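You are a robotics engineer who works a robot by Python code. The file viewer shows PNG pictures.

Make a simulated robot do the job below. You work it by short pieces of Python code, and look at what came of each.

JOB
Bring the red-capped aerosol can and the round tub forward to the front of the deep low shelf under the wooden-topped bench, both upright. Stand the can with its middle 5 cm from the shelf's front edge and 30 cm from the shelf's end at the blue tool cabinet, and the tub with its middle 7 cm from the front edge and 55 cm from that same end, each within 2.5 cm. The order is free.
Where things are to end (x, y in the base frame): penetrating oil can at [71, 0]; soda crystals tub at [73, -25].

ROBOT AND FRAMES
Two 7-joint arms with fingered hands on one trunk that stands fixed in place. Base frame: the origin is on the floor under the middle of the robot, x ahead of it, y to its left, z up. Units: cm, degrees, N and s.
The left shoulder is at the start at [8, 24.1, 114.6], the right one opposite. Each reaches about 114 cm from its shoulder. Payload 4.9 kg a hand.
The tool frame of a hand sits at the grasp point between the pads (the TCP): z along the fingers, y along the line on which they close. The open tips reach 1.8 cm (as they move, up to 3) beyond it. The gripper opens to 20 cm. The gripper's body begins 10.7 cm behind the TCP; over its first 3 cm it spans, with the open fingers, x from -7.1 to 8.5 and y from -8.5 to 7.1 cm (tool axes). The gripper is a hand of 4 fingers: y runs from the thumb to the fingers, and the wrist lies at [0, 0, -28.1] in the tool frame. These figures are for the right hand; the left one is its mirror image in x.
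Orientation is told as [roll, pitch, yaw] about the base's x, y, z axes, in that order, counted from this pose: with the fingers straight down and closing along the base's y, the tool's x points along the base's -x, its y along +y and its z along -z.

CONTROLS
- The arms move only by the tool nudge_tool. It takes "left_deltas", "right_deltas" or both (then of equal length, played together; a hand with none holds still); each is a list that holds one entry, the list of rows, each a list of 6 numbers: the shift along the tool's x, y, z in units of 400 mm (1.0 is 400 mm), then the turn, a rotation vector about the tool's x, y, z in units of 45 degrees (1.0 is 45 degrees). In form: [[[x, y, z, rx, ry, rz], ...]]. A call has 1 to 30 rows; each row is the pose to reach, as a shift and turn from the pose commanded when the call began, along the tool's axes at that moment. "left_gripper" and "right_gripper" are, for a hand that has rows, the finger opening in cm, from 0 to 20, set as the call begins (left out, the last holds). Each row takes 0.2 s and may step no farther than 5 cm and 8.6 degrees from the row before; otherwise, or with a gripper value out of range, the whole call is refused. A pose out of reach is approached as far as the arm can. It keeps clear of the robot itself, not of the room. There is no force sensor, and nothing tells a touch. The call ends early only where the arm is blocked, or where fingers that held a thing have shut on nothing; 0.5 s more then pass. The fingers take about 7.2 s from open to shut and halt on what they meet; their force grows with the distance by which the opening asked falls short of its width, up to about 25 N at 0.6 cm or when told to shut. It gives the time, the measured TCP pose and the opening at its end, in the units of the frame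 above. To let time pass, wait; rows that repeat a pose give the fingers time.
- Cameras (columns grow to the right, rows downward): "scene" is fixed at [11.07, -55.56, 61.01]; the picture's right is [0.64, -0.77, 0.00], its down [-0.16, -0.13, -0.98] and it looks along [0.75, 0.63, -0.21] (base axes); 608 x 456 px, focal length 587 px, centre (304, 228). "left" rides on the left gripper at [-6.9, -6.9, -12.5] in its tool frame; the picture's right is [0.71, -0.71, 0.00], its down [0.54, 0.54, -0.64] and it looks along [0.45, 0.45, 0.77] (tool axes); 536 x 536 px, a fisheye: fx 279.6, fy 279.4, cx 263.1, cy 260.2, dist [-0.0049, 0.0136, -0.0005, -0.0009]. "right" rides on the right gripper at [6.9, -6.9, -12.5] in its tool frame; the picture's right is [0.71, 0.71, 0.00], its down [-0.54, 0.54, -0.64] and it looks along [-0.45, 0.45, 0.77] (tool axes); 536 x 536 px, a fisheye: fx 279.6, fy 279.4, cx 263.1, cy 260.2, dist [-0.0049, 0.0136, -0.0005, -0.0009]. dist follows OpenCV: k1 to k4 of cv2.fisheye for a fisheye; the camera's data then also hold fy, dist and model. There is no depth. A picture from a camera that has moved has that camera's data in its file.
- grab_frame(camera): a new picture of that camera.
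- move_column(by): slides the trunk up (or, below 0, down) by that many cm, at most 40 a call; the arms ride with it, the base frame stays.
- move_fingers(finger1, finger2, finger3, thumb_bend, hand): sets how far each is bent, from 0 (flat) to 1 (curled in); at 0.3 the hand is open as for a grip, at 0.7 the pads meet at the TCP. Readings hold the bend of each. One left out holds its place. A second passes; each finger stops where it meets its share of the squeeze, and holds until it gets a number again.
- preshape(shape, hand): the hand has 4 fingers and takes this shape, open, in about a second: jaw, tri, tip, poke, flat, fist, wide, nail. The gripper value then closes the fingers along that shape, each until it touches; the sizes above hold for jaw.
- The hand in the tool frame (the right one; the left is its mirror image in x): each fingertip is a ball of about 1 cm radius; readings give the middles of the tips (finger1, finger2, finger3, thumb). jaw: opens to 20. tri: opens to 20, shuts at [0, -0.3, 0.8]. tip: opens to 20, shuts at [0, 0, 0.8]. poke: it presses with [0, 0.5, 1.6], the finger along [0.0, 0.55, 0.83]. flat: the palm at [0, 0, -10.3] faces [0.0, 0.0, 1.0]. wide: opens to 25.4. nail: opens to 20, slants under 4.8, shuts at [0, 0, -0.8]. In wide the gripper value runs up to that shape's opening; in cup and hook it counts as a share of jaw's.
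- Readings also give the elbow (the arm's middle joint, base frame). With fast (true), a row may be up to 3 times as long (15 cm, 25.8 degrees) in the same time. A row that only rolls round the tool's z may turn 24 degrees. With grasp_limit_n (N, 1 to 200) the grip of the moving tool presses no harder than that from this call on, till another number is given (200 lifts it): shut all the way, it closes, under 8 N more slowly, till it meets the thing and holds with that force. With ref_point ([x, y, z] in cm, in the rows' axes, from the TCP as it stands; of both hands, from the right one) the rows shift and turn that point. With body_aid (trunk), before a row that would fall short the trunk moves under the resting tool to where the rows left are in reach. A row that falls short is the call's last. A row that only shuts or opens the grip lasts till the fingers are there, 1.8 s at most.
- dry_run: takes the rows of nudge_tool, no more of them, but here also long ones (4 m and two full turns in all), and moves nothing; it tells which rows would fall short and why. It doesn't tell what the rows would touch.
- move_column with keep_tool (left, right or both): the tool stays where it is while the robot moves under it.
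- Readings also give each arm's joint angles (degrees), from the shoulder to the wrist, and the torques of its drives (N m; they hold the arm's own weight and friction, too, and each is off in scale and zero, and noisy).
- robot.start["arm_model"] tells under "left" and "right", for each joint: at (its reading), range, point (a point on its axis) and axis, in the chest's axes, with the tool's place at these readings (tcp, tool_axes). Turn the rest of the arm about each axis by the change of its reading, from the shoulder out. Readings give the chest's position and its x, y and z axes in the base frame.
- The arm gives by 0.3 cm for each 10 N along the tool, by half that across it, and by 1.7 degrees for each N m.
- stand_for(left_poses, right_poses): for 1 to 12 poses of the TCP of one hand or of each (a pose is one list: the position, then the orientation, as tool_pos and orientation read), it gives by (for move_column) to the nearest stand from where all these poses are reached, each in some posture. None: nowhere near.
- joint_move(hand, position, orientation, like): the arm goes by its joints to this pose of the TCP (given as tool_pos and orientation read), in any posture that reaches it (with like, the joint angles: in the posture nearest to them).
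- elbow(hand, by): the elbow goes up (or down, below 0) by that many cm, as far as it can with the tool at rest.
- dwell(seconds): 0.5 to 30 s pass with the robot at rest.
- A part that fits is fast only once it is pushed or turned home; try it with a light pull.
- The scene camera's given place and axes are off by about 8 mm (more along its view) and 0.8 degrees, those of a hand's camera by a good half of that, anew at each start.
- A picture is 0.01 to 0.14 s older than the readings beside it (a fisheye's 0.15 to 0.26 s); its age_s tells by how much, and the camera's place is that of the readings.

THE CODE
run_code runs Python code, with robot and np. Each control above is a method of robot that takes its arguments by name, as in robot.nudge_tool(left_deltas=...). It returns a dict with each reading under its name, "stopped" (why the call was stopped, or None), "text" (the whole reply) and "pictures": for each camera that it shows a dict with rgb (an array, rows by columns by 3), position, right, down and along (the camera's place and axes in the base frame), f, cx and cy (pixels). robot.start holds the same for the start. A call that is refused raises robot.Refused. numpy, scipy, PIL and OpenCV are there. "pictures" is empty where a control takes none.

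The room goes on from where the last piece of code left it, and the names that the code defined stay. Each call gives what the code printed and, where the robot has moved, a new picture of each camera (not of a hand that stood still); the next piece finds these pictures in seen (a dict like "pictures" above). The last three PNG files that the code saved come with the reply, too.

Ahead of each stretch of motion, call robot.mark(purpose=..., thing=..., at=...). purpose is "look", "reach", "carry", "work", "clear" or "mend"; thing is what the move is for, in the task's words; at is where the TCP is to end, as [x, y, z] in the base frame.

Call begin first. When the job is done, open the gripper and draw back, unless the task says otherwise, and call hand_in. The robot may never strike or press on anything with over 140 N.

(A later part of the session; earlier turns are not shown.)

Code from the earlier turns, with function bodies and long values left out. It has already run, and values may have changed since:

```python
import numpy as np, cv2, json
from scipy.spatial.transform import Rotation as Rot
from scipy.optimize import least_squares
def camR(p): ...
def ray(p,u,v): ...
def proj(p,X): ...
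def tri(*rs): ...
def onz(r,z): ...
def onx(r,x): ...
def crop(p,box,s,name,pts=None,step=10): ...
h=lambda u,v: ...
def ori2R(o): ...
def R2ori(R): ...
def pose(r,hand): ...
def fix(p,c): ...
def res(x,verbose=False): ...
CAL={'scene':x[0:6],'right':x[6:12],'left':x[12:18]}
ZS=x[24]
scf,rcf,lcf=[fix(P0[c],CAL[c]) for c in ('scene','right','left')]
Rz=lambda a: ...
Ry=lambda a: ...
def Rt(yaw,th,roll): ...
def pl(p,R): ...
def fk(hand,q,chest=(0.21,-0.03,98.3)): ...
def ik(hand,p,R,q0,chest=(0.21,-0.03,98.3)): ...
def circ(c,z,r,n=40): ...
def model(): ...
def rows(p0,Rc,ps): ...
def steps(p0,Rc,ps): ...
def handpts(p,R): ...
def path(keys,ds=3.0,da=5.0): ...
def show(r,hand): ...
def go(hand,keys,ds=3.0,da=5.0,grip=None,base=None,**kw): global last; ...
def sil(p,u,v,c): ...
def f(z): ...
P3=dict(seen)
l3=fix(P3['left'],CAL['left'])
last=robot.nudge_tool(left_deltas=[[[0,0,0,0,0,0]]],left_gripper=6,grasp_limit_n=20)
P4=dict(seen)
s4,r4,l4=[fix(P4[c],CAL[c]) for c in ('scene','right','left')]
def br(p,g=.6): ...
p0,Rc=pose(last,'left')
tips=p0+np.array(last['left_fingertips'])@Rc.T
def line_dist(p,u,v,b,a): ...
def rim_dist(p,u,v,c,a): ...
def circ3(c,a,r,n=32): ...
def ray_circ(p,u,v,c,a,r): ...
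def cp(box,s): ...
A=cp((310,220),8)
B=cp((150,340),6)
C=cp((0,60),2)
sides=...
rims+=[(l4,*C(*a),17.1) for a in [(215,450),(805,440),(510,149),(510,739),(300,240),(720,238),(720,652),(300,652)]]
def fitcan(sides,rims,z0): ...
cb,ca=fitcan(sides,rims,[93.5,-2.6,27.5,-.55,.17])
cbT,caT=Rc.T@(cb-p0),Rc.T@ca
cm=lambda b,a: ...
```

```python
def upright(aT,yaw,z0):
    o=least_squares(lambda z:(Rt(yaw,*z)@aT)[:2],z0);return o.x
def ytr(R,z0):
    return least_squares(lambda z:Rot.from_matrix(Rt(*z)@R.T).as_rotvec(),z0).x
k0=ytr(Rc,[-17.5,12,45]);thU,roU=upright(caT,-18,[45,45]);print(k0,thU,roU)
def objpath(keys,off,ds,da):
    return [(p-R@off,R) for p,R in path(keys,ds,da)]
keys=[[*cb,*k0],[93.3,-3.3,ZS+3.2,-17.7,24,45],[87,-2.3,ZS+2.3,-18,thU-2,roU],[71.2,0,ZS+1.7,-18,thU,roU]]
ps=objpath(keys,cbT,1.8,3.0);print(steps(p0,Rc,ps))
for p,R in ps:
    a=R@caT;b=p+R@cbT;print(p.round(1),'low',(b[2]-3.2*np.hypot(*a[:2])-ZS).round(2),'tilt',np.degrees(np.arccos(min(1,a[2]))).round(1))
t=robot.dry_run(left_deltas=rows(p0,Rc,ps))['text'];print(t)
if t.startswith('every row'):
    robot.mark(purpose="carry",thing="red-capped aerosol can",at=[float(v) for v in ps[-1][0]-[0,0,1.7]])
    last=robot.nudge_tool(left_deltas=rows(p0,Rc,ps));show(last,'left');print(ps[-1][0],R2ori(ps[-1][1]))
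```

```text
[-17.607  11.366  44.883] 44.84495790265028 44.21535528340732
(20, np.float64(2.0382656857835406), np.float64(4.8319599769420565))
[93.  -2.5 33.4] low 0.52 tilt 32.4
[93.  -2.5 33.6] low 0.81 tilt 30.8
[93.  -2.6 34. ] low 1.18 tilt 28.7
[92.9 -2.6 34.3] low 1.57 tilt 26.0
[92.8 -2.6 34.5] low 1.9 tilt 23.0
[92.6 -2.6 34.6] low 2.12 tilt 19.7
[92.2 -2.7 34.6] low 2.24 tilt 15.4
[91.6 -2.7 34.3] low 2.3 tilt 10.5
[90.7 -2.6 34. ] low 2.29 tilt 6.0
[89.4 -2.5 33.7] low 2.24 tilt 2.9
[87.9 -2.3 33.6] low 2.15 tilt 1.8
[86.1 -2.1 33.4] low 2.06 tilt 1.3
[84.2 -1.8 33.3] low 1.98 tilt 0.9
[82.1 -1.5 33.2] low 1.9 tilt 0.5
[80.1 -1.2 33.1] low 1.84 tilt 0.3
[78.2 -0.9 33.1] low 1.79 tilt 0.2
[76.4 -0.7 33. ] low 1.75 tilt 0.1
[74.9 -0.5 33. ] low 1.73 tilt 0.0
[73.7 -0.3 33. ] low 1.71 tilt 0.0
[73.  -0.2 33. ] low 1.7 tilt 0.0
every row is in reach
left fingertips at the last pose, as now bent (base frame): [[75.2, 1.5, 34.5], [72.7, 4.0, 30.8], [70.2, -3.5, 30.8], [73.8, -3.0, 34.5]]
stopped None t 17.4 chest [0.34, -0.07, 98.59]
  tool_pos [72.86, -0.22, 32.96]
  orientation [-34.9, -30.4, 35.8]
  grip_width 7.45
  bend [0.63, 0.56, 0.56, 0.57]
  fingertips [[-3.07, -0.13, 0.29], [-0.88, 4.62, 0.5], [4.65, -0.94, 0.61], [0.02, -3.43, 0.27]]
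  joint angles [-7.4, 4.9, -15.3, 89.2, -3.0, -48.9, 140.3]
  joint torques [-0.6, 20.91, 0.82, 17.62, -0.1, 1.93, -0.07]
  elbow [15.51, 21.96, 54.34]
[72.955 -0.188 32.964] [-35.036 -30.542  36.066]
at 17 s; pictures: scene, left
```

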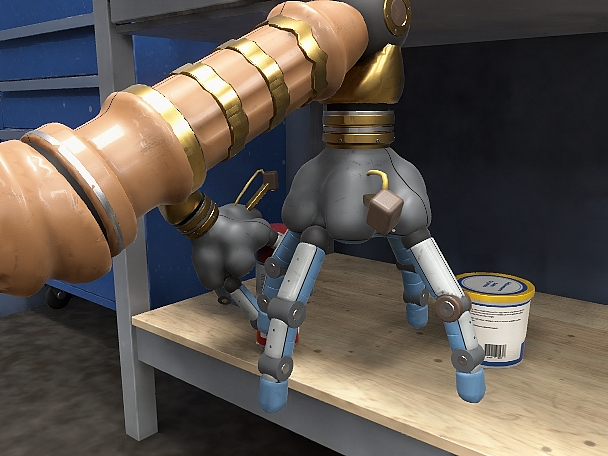

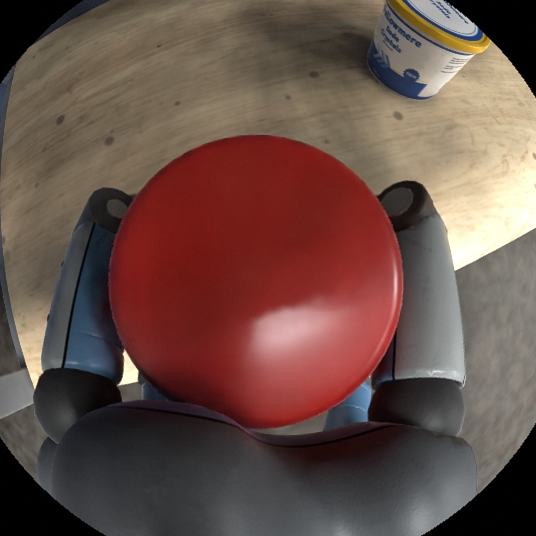

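```python
P5=dict(seen);P5['right']=robot.grab_frame(camera='right')['pictures']['right']
s5,r5,l5=[fix(P5[c],CAL[c]) for c in ('scene','right','left')]
p0,Rc=pose(last,'left');cb,ca=p0+Rc@cbT,Rc@caT;print(cb,ca)
tips=p0+np.array(last['left_fingertips'])@Rc.T
crop(br(s5),(210,210,330,360),7,'a.png',proj(s5,np.vstack([cm(cb,ca),tips])))
crop(br(r5),(240,320,380,440),8,'b.png',proj(r5,np.vstack([cm(cb,ca),tips])))
```

```text
[71.084 -0.025 26.147] [ 0.003 -0.     1.   ]
at 17 s; pictures: a.png, b.png
```

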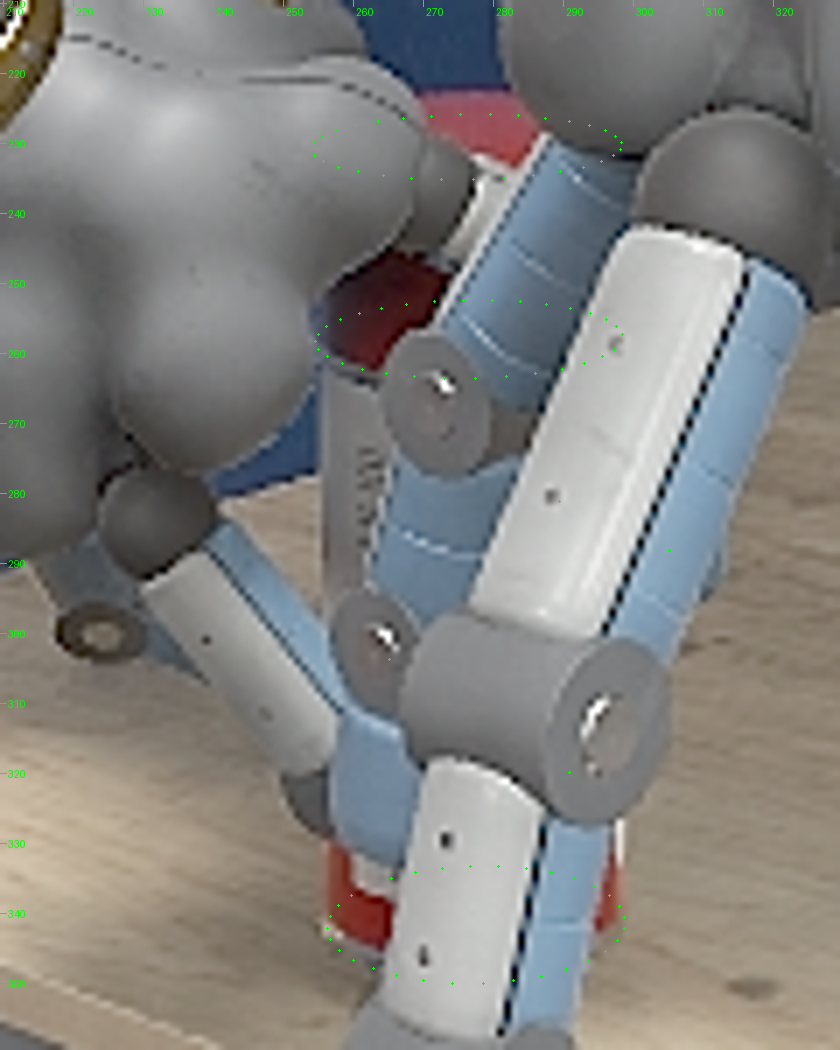

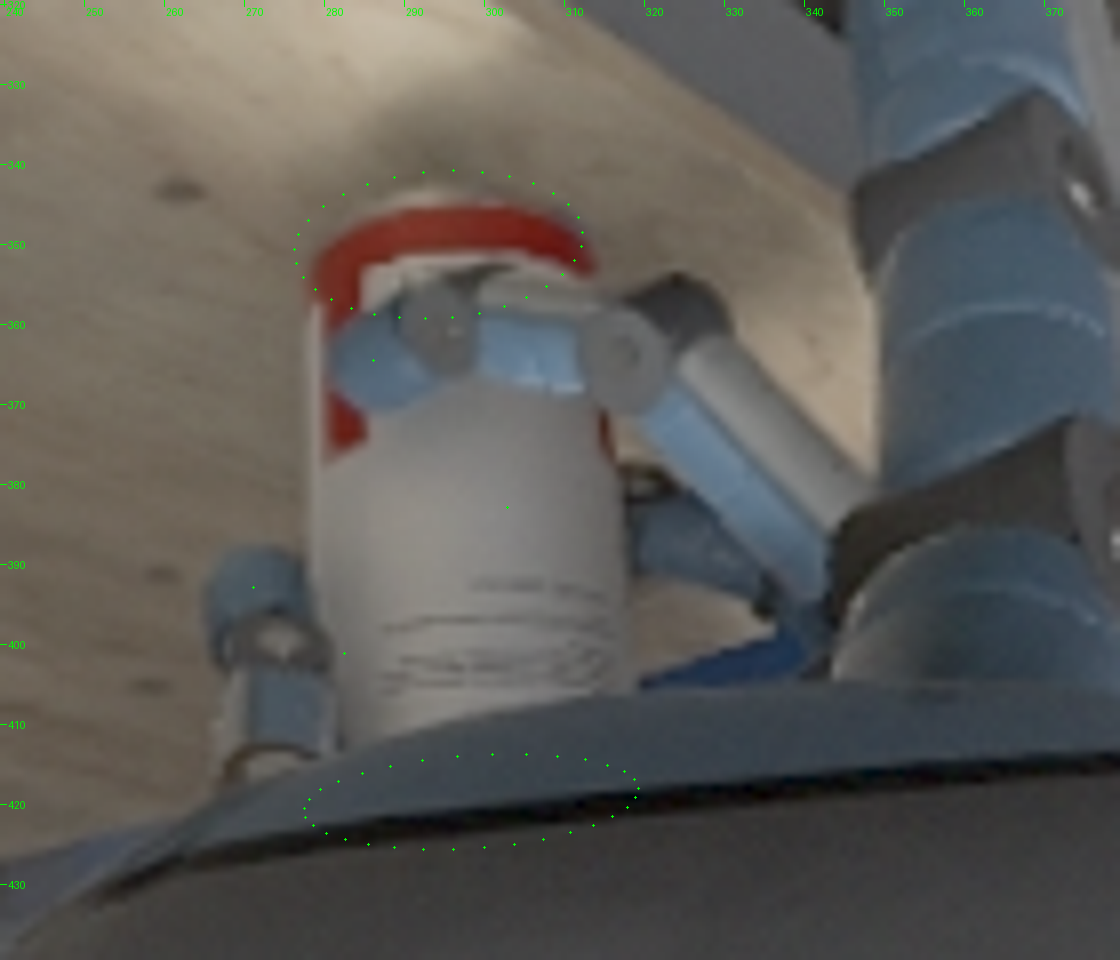

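```python
ps=[(p0+[0,0,-d],Rc) for d in (.5,1.1,1.55,1.85,2.0)]
last=robot.nudge_tool(left_deltas=rows(p0,Rc,ps));show(last,'left')
r6=fix(robot.grab_frame(camera='right')['pictures']['right'],CAL['right'])
p0,Rc=pose(last,'left');cb,ca=p0+Rc@cbT,Rc@caT;print(cb,ca)
crop(br(r6),(240,310,380,430),8,'b.png',proj(r6,np.vstack([circ(cb,ZS,3.2)])))
```

```text
stopped None t 18.7 chest [0.25, -0.12, 98.67]
  tool_pos [72.89, -0.08, 31.41]
  orientation [-35.1, -30.2, 35.9]
  grip_width 7.46
  bend [0.63, 0.56, 0.56, 0.57]
  fingertips [[-3.18, 0.07, 0.08], [-0.88, 4.55, 0.54], [4.7, -0.93, 0.45], [0.02, -3.43, 0.27]]
  joint angles [-7.4, 5.0, -15.2, 86.6, -2.7, -46.4, 140.2]
  joint torques [-0.38, 17.65, 0.39, 13.49, 0.01, 0.94, -0.19]
  elbow [15.55, 21.79, 54.43]
[71.107  0.085 24.598] [0.004 0.004 1.   ]
at 19 s; pictures: scene, left, b.png
```

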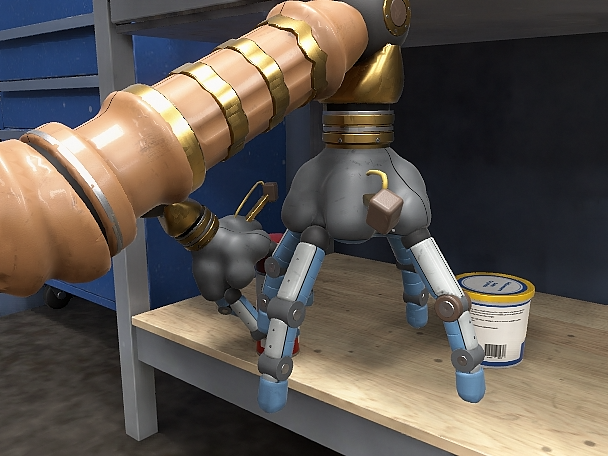

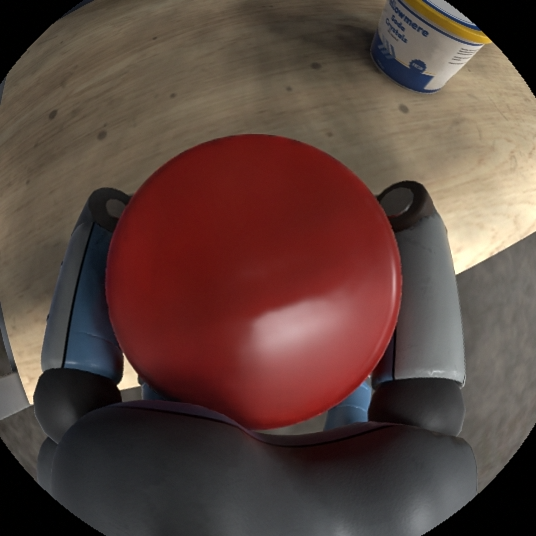

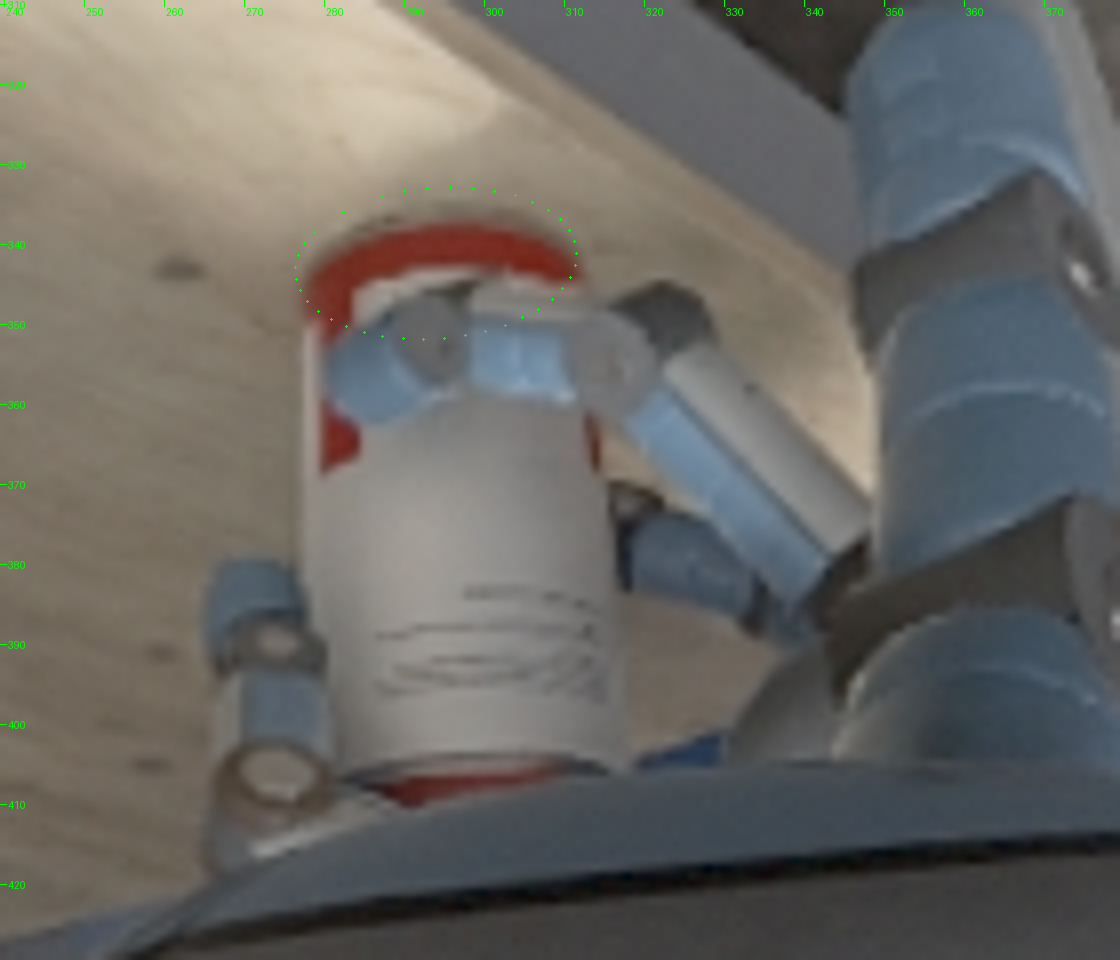

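```python
robot.mark(purpose="clear",thing="red-capped aerosol can",at=[57,8,42])
last=robot.nudge_tool(left_deltas=[[[0,0,0,0,0,0]]],left_gripper=14.5);show(last,'left')
```

```text
stopped None t 20.6 chest [0.26, -0.12, 98.65]
  tool_pos [72.85, -0.13, 31.29]
  orientation [-35.2, -30.3, 35.8]
  grip_width 14.51
  bend [0.41, 0.41, 0.41, 0.41]
  fingertips [[-8.23, -0.03, 0.87], [-0.02, 8.38, 0.81], [8.22, -0.01, 0.79], [-0.05, -8.16, 0.74]]
  joint angles [-7.4, 5.0, -15.2, 86.5, -2.7, -46.3, 140.2]
  joint torques [-1.53, 18.05, 0.29, 14.13, 0.12, 1.2, -0.06]
  elbow [15.55, 21.79, 54.43]
at 21 s; pictures: scene, left
```

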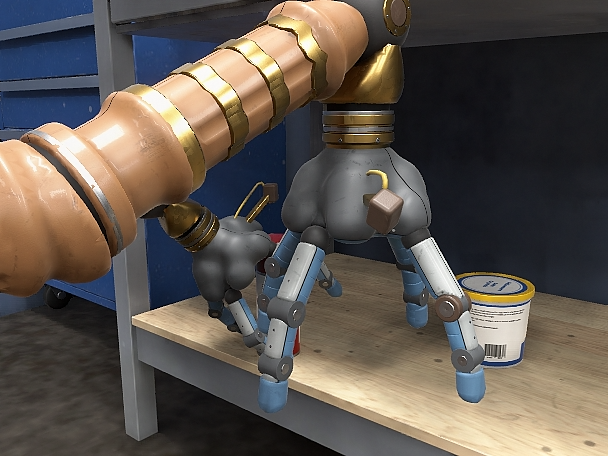

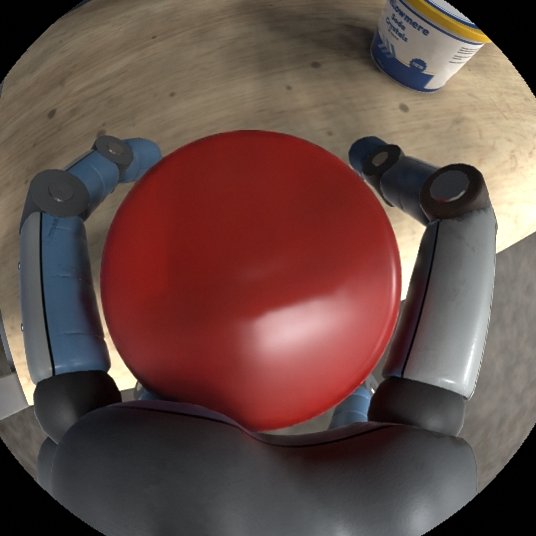

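```python
p0,Rc=pose(last,'left');k0=ytr(Rc,[-18,45,45]);u=np.array([np.cos(np.radians(-18)),np.sin(np.radians(-18)),0])
keys=[[*p0,*k0],[*(p0-5*u+[0,0,2.8]),-18,41,44.5],[*(p0-14.5*u+[0,0,8]),-18,25,45]]
ps=path(keys,1.8,3);print([handpts(p,R)[:,2].min().round(1) for p,R in ps])
t=robot.dry_run(left_deltas=rows(p0,Rc,ps))['text'];print(t)
if t.startswith('every row'):
    robot.mark(purpose="clear",thing="red-capped aerosol can",at=[float(v) for v in keys[-1][:3]])
    r=go('left',keys,1.8,3)
```

```text
[np.float64(25.5), np.float64(26.1), np.float64(26.9), np.float64(27.8), np.float64(28.7), np.float64(29.6), np.float64(30.4), np.float64(31.1), np.float64(31.6), np.float64(31.9)]
every row is in reach
left fingertips at the last pose, as now bent (base frame): [[63.9, 8.8, 44.0], [59.2, 10.4, 33.4], [55.6, -0.7, 33.4], [60.3, -2.3, 43.9]]
steps (10, np.float64(2.252233752862048), np.float64(3.233117575367856)) aim [59.06   4.351 39.29 ] [-56.597 -39.856  49.09 ]
stopped None t 23.1 chest [0.2, -0.11, 98.65]
  tool_pos [59.07, 4.29, 39.12]
  orientation [-56.3, -39.8, 49.5]
  grip_width 14.52
  bend [0.41, 0.41, 0.41, 0.41]
  fingertips [[-8.23, -0.03, 0.87], [-0.02, 8.38, 0.81], [8.22, -0.01, 0.79], [-0.05, -8.16, 0.74]]
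  joint angles [-6.5, -21.3, -11.9, 110.6, -4.4, -24.9, 135.1]
  joint torques [-0.08, 4.79, -1.1, 15.6, -0.03, 1.96, -0.04]
  elbow [-4.55, 24.62, 55.33]
at 23 s; pictures: scene, left
```

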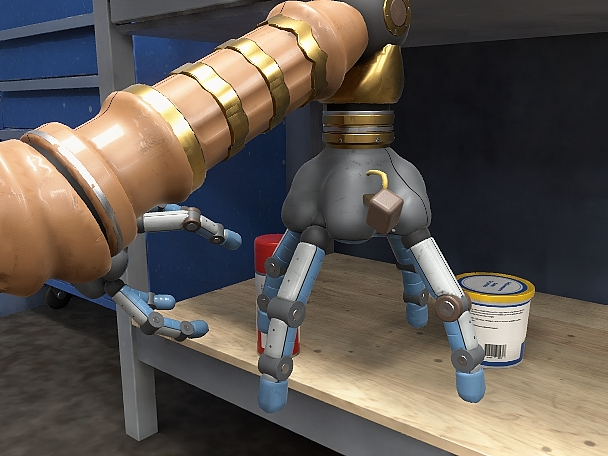

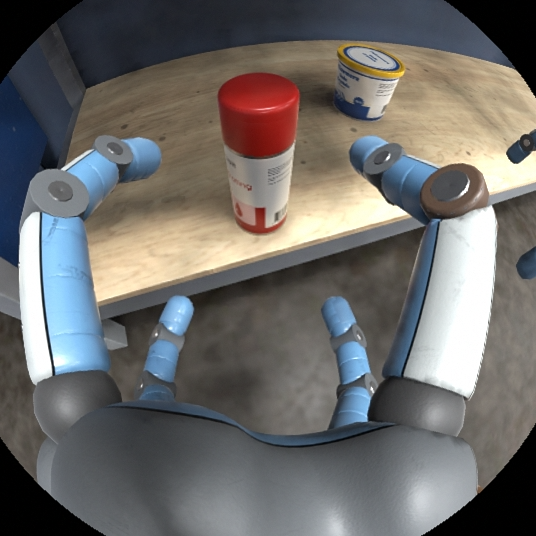

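```python
P7=dict(seen);l7=fix(P7['left'],CAL['left']);ZS=24.6
can=np.array([71.1,0.1]);tub=np.array([90.0,-24.6])
def tm(c,z=None):
    z=ZS if z is None else z
    return np.vstack([circ(c,z,4.85),circ(c,z+10.8,5.85),circ(c,z+9.8,5.85)])
crop(l7,(200,30,430,250),4,'a.png',proj(l7,np.vstack([model()[:48],model()[128:],tm(tub)])))
crop(l5,(350,0,500,110),7,'b.png',proj(l5,tm(tub)))
crop(scf,(440,260,550,380),8,'c.png',proj(scf,tm(tub)))
```

```text
at 23 s; pictures: a.png, b.png, c.png
```

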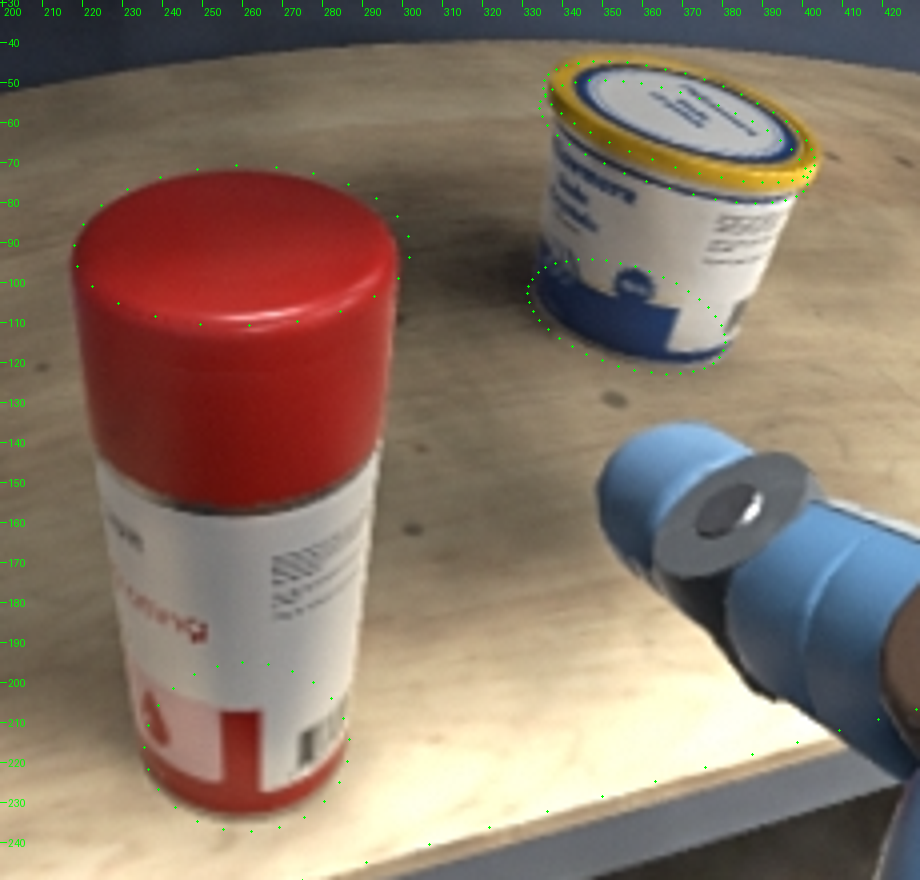

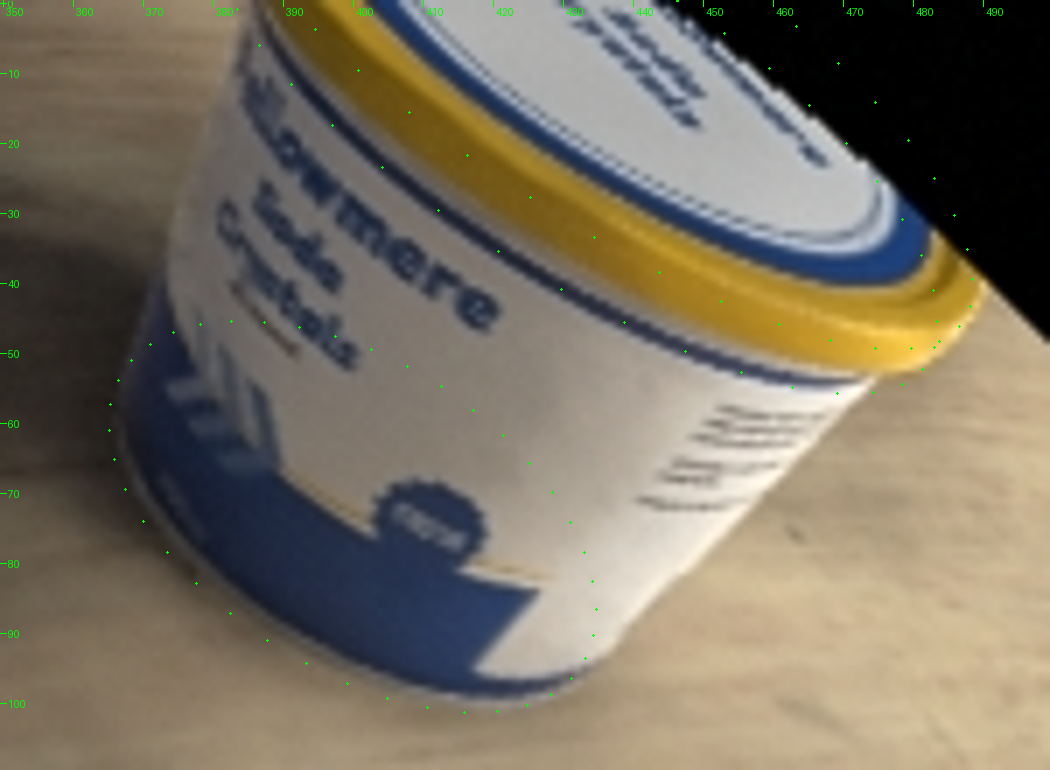

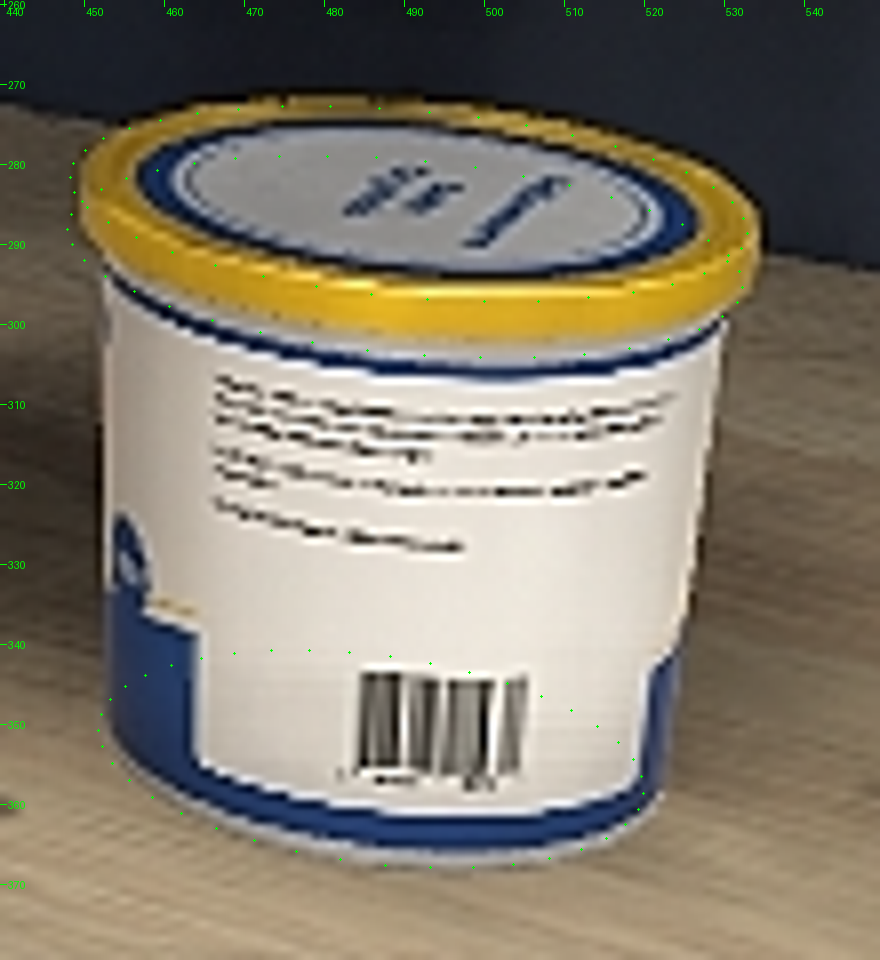

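```python
tub=np.array([90.0,-24.8])
p0,Rc=pose(last,'right')
kP=[78,-24.8,35.5,0,60,-45]
keys=[[*p0,0,90,0],[62,-26.3,36.6,0,72,-22],kP]
Rg=Rt(0,76,-45);gT=np.r_[tub,31.8]-0.8*Rg[:,2]
ps=path(keys,2.5,4.5);ps2=ps+path([kP,[85,-24.8,35,0,65,-45],[*gT,0,76,-45]],2,4)
q=np.array(last['right_joint angles'])
for p,R in ps2:
    q,e=ik('right',p,R,q,last['chest position']);H=handpts(p,R);J=fk('right',q,last['chest position'])[2]
    dd=np.hypot(np.maximum(np.linalg.norm(H[:,:2]-tub,axis=1)-5.85,0),np.maximum(H[:,2]-35.7,0)).min()
    print(p.round(1),q.round(),'wrist',J[5].round(1),'fore',J[4].round(1),'elb',J[3].round(1),'minz',H[:,2].min().round(1),'dtub',dd.round(1))
t=robot.dry_run(right_deltas=rows(p0,Rc,ps2))['text'];print(t)
if t.startswith('every row'):
    robot.mark(purpose="reach",thing="round tub",at=[float(v) for v in kP[:3]])
    r=go('right',keys,2.5,4.5,grip=20)
```

```text
[ 52.3 -27.7  39.5] [   7.    1.   -2.  114.    0. -113.  -93.] wrist [ 51.7 -27.7  67.5] fore [ 26.2 -25.6  55.8] elb [ 12.5 -24.6  54. ] minz 38.4 dtub 21.3
[ 53.2 -27.5  39. ] [   7.    0.   -2.  114.    0. -110.  -90.] wrist [ 51.5 -27.5  67. ] fore [ 25.9 -25.6  55.6] elb [ 12.2 -24.5  54. ] minz 37.5 dtub 20.4
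[ 54.5 -27.3  38.5] [   7.   -0.   -3.  113.    0. -107.  -87.] wrist [ 51.4 -27.3  66.4] fore [ 25.6 -25.4  55.3] elb [ 11.9 -24.4  54. ] minz 36.4 dtub 19.2
[ 56.3 -27.   37.9] [   7.   -1.   -3.  112.    1. -102.  -83.] wrist [ 51.5 -27.   65.5] fore [ 25.5 -25.3  55. ] elb [ 11.7 -24.4  53.9] minz 35.2 dtub 17.8
[ 58.4 -26.7  37.3] [  6.  -0.  -3. 111.   1. -97. -78.] wrist [ 52.  -26.7  64.6] fore [ 25.7 -25.2  54.7] elb [ 11.9 -24.4  54. ] minz 34.0 dtub 16.1
[ 60.8 -26.4  36.8] [  6.   0.  -3. 109.   1. -93. -73.] wrist [ 52.8 -26.4  63.7] fore [ 26.3 -25.1  54.5] elb [ 12.5 -24.4  54. ] minz 33.0 dtub 14.3
[ 63.5 -26.1  36.4] [  6.   2.  -3. 106.   1. -88. -68.] wrist [ 54.1 -26.1  62.8] fore [ 27.4 -25.1  54.2] elb [ 13.5 -24.5  54.1] minz 32.3 dtub 12.4
[ 66.4 -25.8  36.1] [  5.   4.  -3. 103.   1. -84. -62.] wrist [ 55.7 -25.8  62. ] fore [ 28.8 -25.   54.1] elb [ 15.  -24.6  54.3] minz 31.7 dtub 10.5
[ 69.4 -25.5  35.8] [  5.   6.  -3.  99.   1. -80. -57.] wrist [ 57.6 -25.5  61.3] fore [ 30.5 -25.   54.1] elb [ 16.7 -24.7  54.6] minz 31.3 dtub 8.5
[ 72.3 -25.3  35.7] [  4.   8.  -3.  95.   1. -77. -53.] wrist [ 59.6 -25.3  60.7] fore [ 32.3 -24.9  54.1] elb [ 18.5 -24.7  55.1] minz 31.0 dtub 6.9
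[ 74.9 -25.1  35.5] [  4.  11.  -3.  92.   1. -74. -49.] wrist [ 61.5 -25.1  60.2] fore [ 34.1 -24.9  54.3] elb [ 20.3 -24.7  55.5] minz 30.9 dtub 5.6
[ 76.8 -24.9  35.5] [  3.  13.  -3.  89.   1. -72. -47.] wrist [ 63.  -24.9  60. ] fore [ 35.5 -24.8  54.5] elb [ 21.7 -24.7  56. ] minz 30.9 dtub 4.9
[ 78.  -24.8  35.5] [  3.  14.  -3.  87.   1. -71. -45.] wrist [ 64.  -24.8  59.8] fore [ 36.4 -24.8  54.6] elb [ 22.6 -24.7  56.3] minz 30.9 dtub 4.5
[ 79.  -24.8  35.5] [  3.  15.  -3.  85.   1. -70. -45.] wrist [ 65.  -24.8  59.8] fore [ 37.4 -24.8  54.9] elb [ 23.7 -24.8  56.6] minz 30.9 dtub 4.1
[ 80.9 -24.8  35.4] [  3.  18.  -3.  81.   1. -70. -45.] wrist [ 67.3 -24.8  60. ] fore [ 39.5 -24.9  55.5] elb [ 25.8 -24.8  57.5] minz 30.9 dtub 3.5
[ 83.1 -24.8  35.2] [  3.  22.  -3.  75.   1. -70. -45.] wrist [ 70.3 -24.8  60.2] fore [ 42.5 -24.9  56.6] elb [ 28.9 -24.9  59. ] minz 31.0 dtub 3.0
[ 85.4 -24.8  34.9] [  2.  28.  -3.  67.   1. -71. -45.] wrist [ 73.8 -24.8  60.5] fore [ 45.8 -25.   58. ] elb [ 32.3 -24.9  61. ] minz 31.0 dtub 3.0
[ 87.5 -24.8  34.1] [  2.  34.  -3.  57.   1. -70. -45.] wrist [ 77.6 -24.8  60.4] fore [ 49.6 -25.   60. ] elb [ 36.3 -25.   63.9] minz 30.6 dtub 3.4
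[ 89.  -24.8  33.2] [  2.  41.  -3.  45.   2. -69. -45.] wrist [ 81.1 -24.8  60.1] fore [ 53.1 -25.   62.3] elb [ 40.2 -24.9  67.5] minz 30.2 dtub 4.0
[ 89.8 -24.8  32.6] [  1.  46.  -3.  35.   2. -67. -45.] wrist [ 83.  -24.8  59.8] fore [ 55.3 -24.9  64.4] elb [ 42.9 -24.8  70.6] minz 29.9 dtub 4.4
every row is in reach
right fingertips at the last pose, as now bent (base frame): [[82.4, -17.0, 30.1], [97.4, -17.0, 33.9], [97.4, -32.5, 33.9], [82.3, -32.5, 30.1]]
steps (13, np.float64(3.031781017466467), np.float64(5.711299310325517)) aim [ 78.  -24.8  35.5] [ 22.208 -20.705 -49.107]
stopped None t 26.8 chest [0.25, -0.1, 98.65]
  tool_pos [77.91, -24.92, 35.58]
  orientation [22.2, -20.6, -49.0]
  grip_width 19.97
  bend [0.3, 0.3, 0.3, 0.3]
  fingertips [[10.83, 0.0, 0.8], [0.02, 10.93, 0.78], [-10.87, 0.06, 0.81], [-0.02, -11.05, 0.8]]
  joint angles [3.2, 13.4, -3.0, 88.0, 0.9, -71.3, -45.4]
  joint torques [1.28, 23.7, 0.82, 12.86, -0.07, 0.9, -0.14]
  elbow [22.27, -24.88, 56.11]
at 27 s; pictures: scene, right
```

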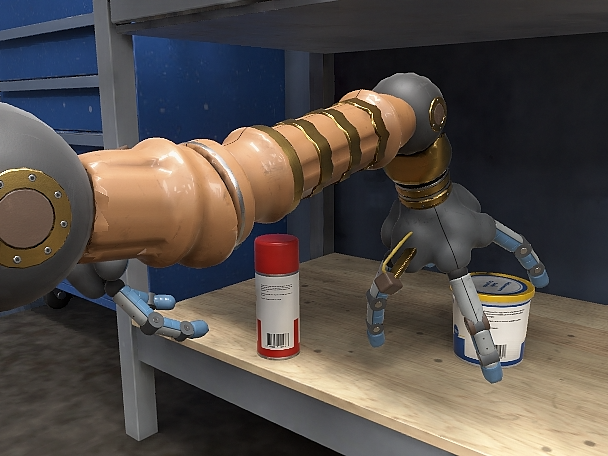

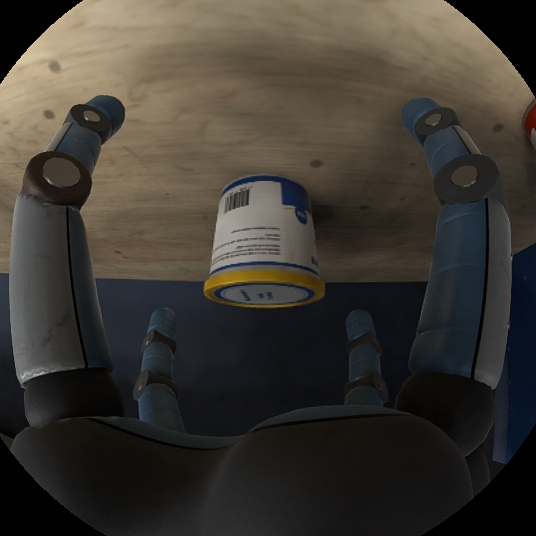

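```python
P8=dict(seen);s8,r8=fix(P8['scene'],CAL['scene']),fix(P8['right'],CAL['right'])
def tm(c,z=None):
    z=ZS if z is None else z
    return np.vstack([circ(c,z,4.85),circ(c,z+11.1,5.85),circ(c,z+10.1,5.85)])
crop(br(r8),(180,150,350,330),5,'a.png',proj(r8,tm(tub)))
for n,a in [('wrist top',(408,73)),('fore top',(355,90)),('fore',(250,125)),('fore2',(160,139)),('elbow top',(5,102)),('elbow front',(93,190))]:
    o_,d_=ray(s8,*a);print(n,o_+d_*(-24.9-o_[1])/d_[1])
for a in [(112,22),(200,10),(262,1)]: print('drawer',onx(ray(s8,*a),65))
for a in [(130,32),(200,20),(277,8)]: print('under',onx(ray(s8,*a),66),onx(ray(s8,*a),68))
crop(br(s8,.5),(80,0,608,130),2,'b.png',None,20)
```

```text
wrist top [ 64.488 -24.9    64.187]
fore top [ 55.179 -24.9    62.373]
fore [ 41.693 -24.9    59.65 ]
fore2 [ 33.525 -24.9    59.009]
elbow top [ 24.022 -24.9    61.358]
elbow front [ 28.549 -24.9    56.263]
drawer [65.    28.727 73.842]
drawer [65.     7.611 73.545]
drawer [65.    -3.956 73.444]
under [66.    25.53  72.182] [68.    28.478 72.575]
under [66.     8.867 72.476] [68.    11.217 72.88 ]
under [66.    -5.503 72.592] [68.    -3.669 73.   ]
at 27 s; pictures: a.png, b.png
```

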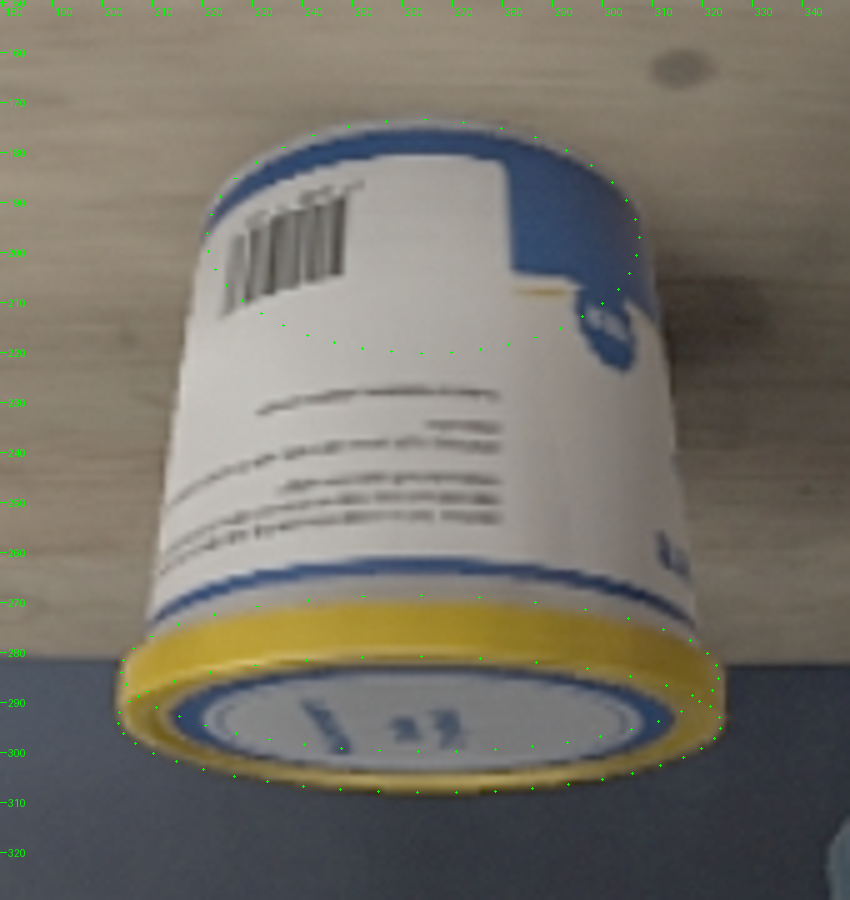

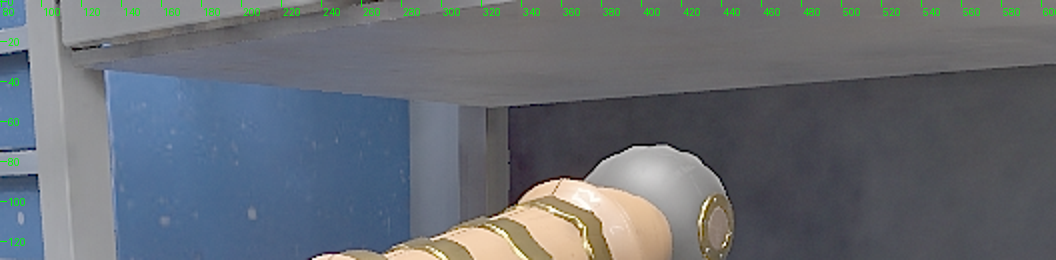

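```python
tub=np.array([89.95,-24.8]);Rg=Rt(0,77,-45);gT=np.r_[tub,31.9]-0.8*Rg[:,2]
p0,Rc=pose(last,'right');k0=ytr(Rc,[0,60,-45])
keys=[[*p0,*k0],[85,-24.8,35.1,0,65,-45],[*gT,0,77,-45]]
t=robot.dry_run(right_deltas=rows(p0,Rc,path(keys,1.3,2.5)))['text'];print(t)
if t.startswith('every row'):
    robot.mark(purpose="reach",thing="round tub",at=[float(v) for v in gT])
    r=go('right',keys,1.3,2.5,grip=18)
```

```text
every row is in reach
right fingertips at the last pose, as now bent (base frame): [[82.4, -16.9, 30.3], [97.4, -17.0, 33.8], [97.4, -32.4, 33.8], [82.3, -32.4, 30.3]]
steps (11, np.float64(1.537938641680893), np.float64(2.8352803338780728)) aim [ 89.77  -24.8    32.679] [  9.272  -9.153 -45.744]
stopped None t 29.5 chest [0.28, -0.06, 98.6]
  tool_pos [89.81, -24.68, 32.78]
  orientation [9.6, -9.3, -45.6]
  grip_width 17.79
  bend [0.34, 0.34, 0.34, 0.35]
  fingertips [[9.88, -0.02, 0.91], [0.05, 9.93, 0.79], [-9.93, -0.01, 0.94], [0.04, -9.96, 0.88]]
  joint angles [1.5, 45.6, -3.1, 36.5, 2.3, -68.5, -44.7]
  joint torques [1.3, 38.27, 1.09, 12.7, -0.21, 0.26, -0.07]
  elbow [42.86, -24.82, 70.29]
at 29 s; pictures: scene, right
```

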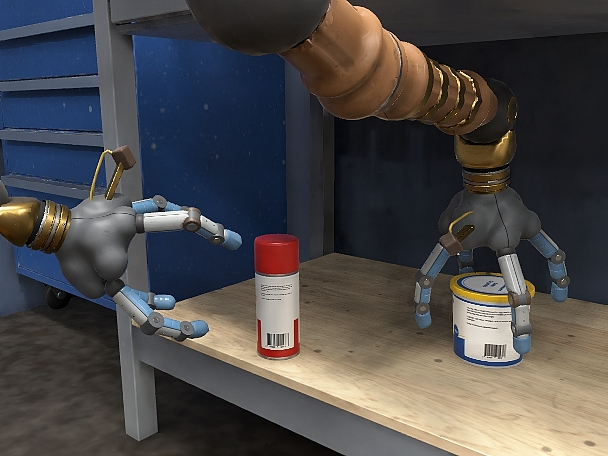

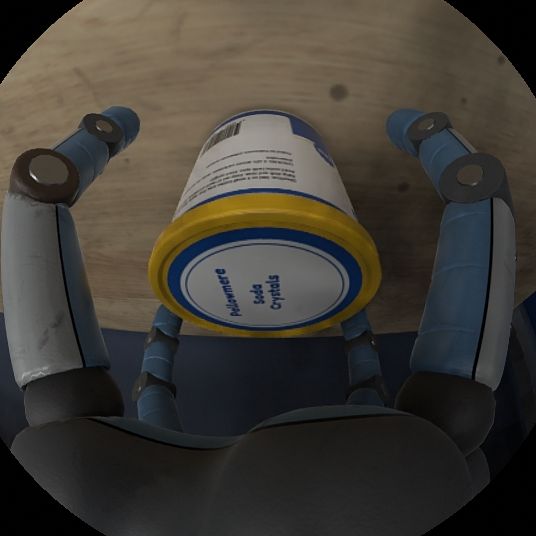

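```python
last=robot.nudge_tool(right_deltas=[[[0,0,0,0,0,0]]],right_gripper=9.3);show(last,'right')
```

```text
stopped None t 32.5 chest [0.32, -0.08, 98.59]
  tool_pos [89.73, -24.68, 32.88]
  orientation [9.6, -9.3, -45.6]
  grip_width 10.17
  bend [0.5, 0.51, 0.51, 0.49]
  fingertips [[6.01, -0.1, 0.8], [0.01, 5.81, 0.79], [-5.77, -0.07, 0.77], [-0.04, -6.14, 0.72]]
  joint angles [1.6, 45.5, -3.1, 36.7, 2.3, -68.6, -44.8]
  joint torques [-0.05, 41.1, 0.72, 14.29, -0.11, 0.57, -0.14]
  elbow [42.86, -24.82, 70.29]
at 32 s; pictures: scene, right
```

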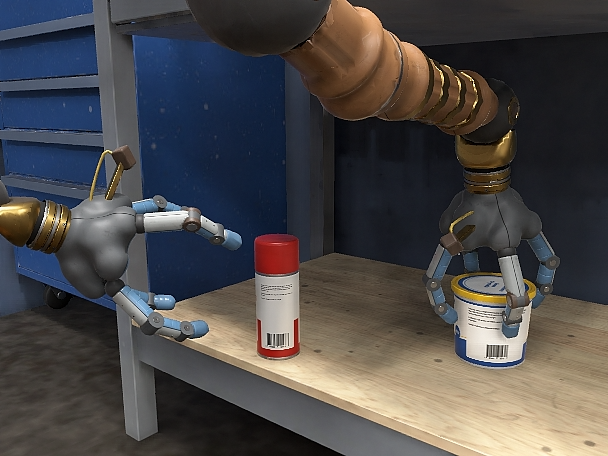

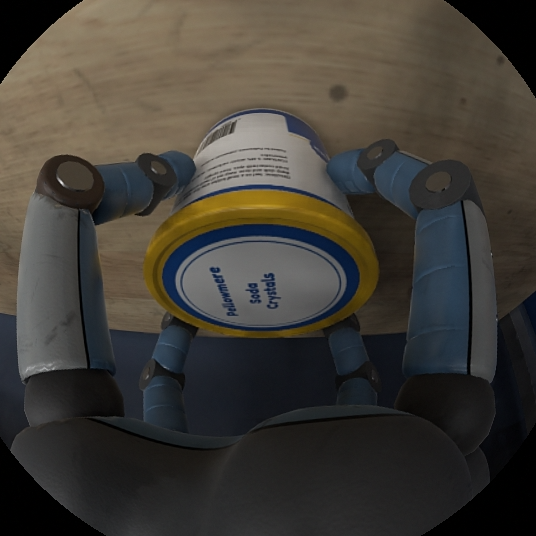

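```python
P9=dict(seen)
p0,Rc=pose(last,'right');k0=ytr(Rc,[0,77,-45]);tbT=Rc.T@(np.r_[89.95,-24.95,ZS]-p0);taT=Rc.T@[0,0,1.]
e=np.array([73,-25,ZS+1.8])-Rc@tbT
keys=[[*p0,*k0],[*(p0+[-1.6,0,2.0]),*k0],[*e,*k0]]
t=robot.dry_run(right_deltas=rows(p0,Rc,path(keys,1.4,2.5)))['text'];print(t)
if t.startswith('every row'):
    robot.mark(purpose="carry",thing="round tub",at=[float(v) for v in e-[0,0,1.8]])
    r=go('right',keys,1.4,2.5)
    P10=dict(seen);s10,r10=fix(robot.grab_frame(camera='scene')['pictures']['scene'],CAL['scene']),fix(robot.grab_frame(camera='right')['pictures']['right'],CAL['right'])
    p0,Rc=pose(last,'right');tb=p0+Rc@tbT;print(tb,Rc@taT)
    crop(br(s10),(350,260,510,410),6,'a.png',proj(s10,tm(tb,tb[2])))
    crop(br(r10),(120,80,400,360),3,'b.png',proj(r10,tm(tb,tb[2])),20)
```

```text
every row is in reach
right fingertips at the last pose, as now bent (base frame): [[68.8, -20.4, 32.9], [77.0, -20.5, 34.8], [76.9, -28.8, 34.8], [68.8, -28.9, 33.0]]
steps (13, np.float64(1.8906617444390623), np.float64(5.386995630317704e-07)) aim [ 72.78 -24.73  34.68] [  9.6  -9.3 -45.6]
stopped None t 36.1 chest [0.31, -0.03, 98.49]
  tool_pos [72.92, -24.59, 34.67]
  orientation [9.3, -9.3, -45.7]
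  grip_width 10.18
  bend [0.5, 0.51, 0.51, 0.49]
  fingertips [[5.96, -0.21, 0.82], [0.04, 5.69, 0.83], [-5.77, -0.07, 0.77], [-0.04, -6.14, 0.72]]
  joint angles [3.3, 17.1, -3.8, 85.7, 0.8, -89.5, -44.5]
  joint torques [1.18, 27.46, 0.76, 14.56, -0.04, 0.66, -0.13]
  elbow [24.88, -24.73, 56.82]
[ 73.109 -24.89   26.39 ] [0.004 0.004 1.   ]
at 36 s; pictures: scene, right, a.png, b.png
```

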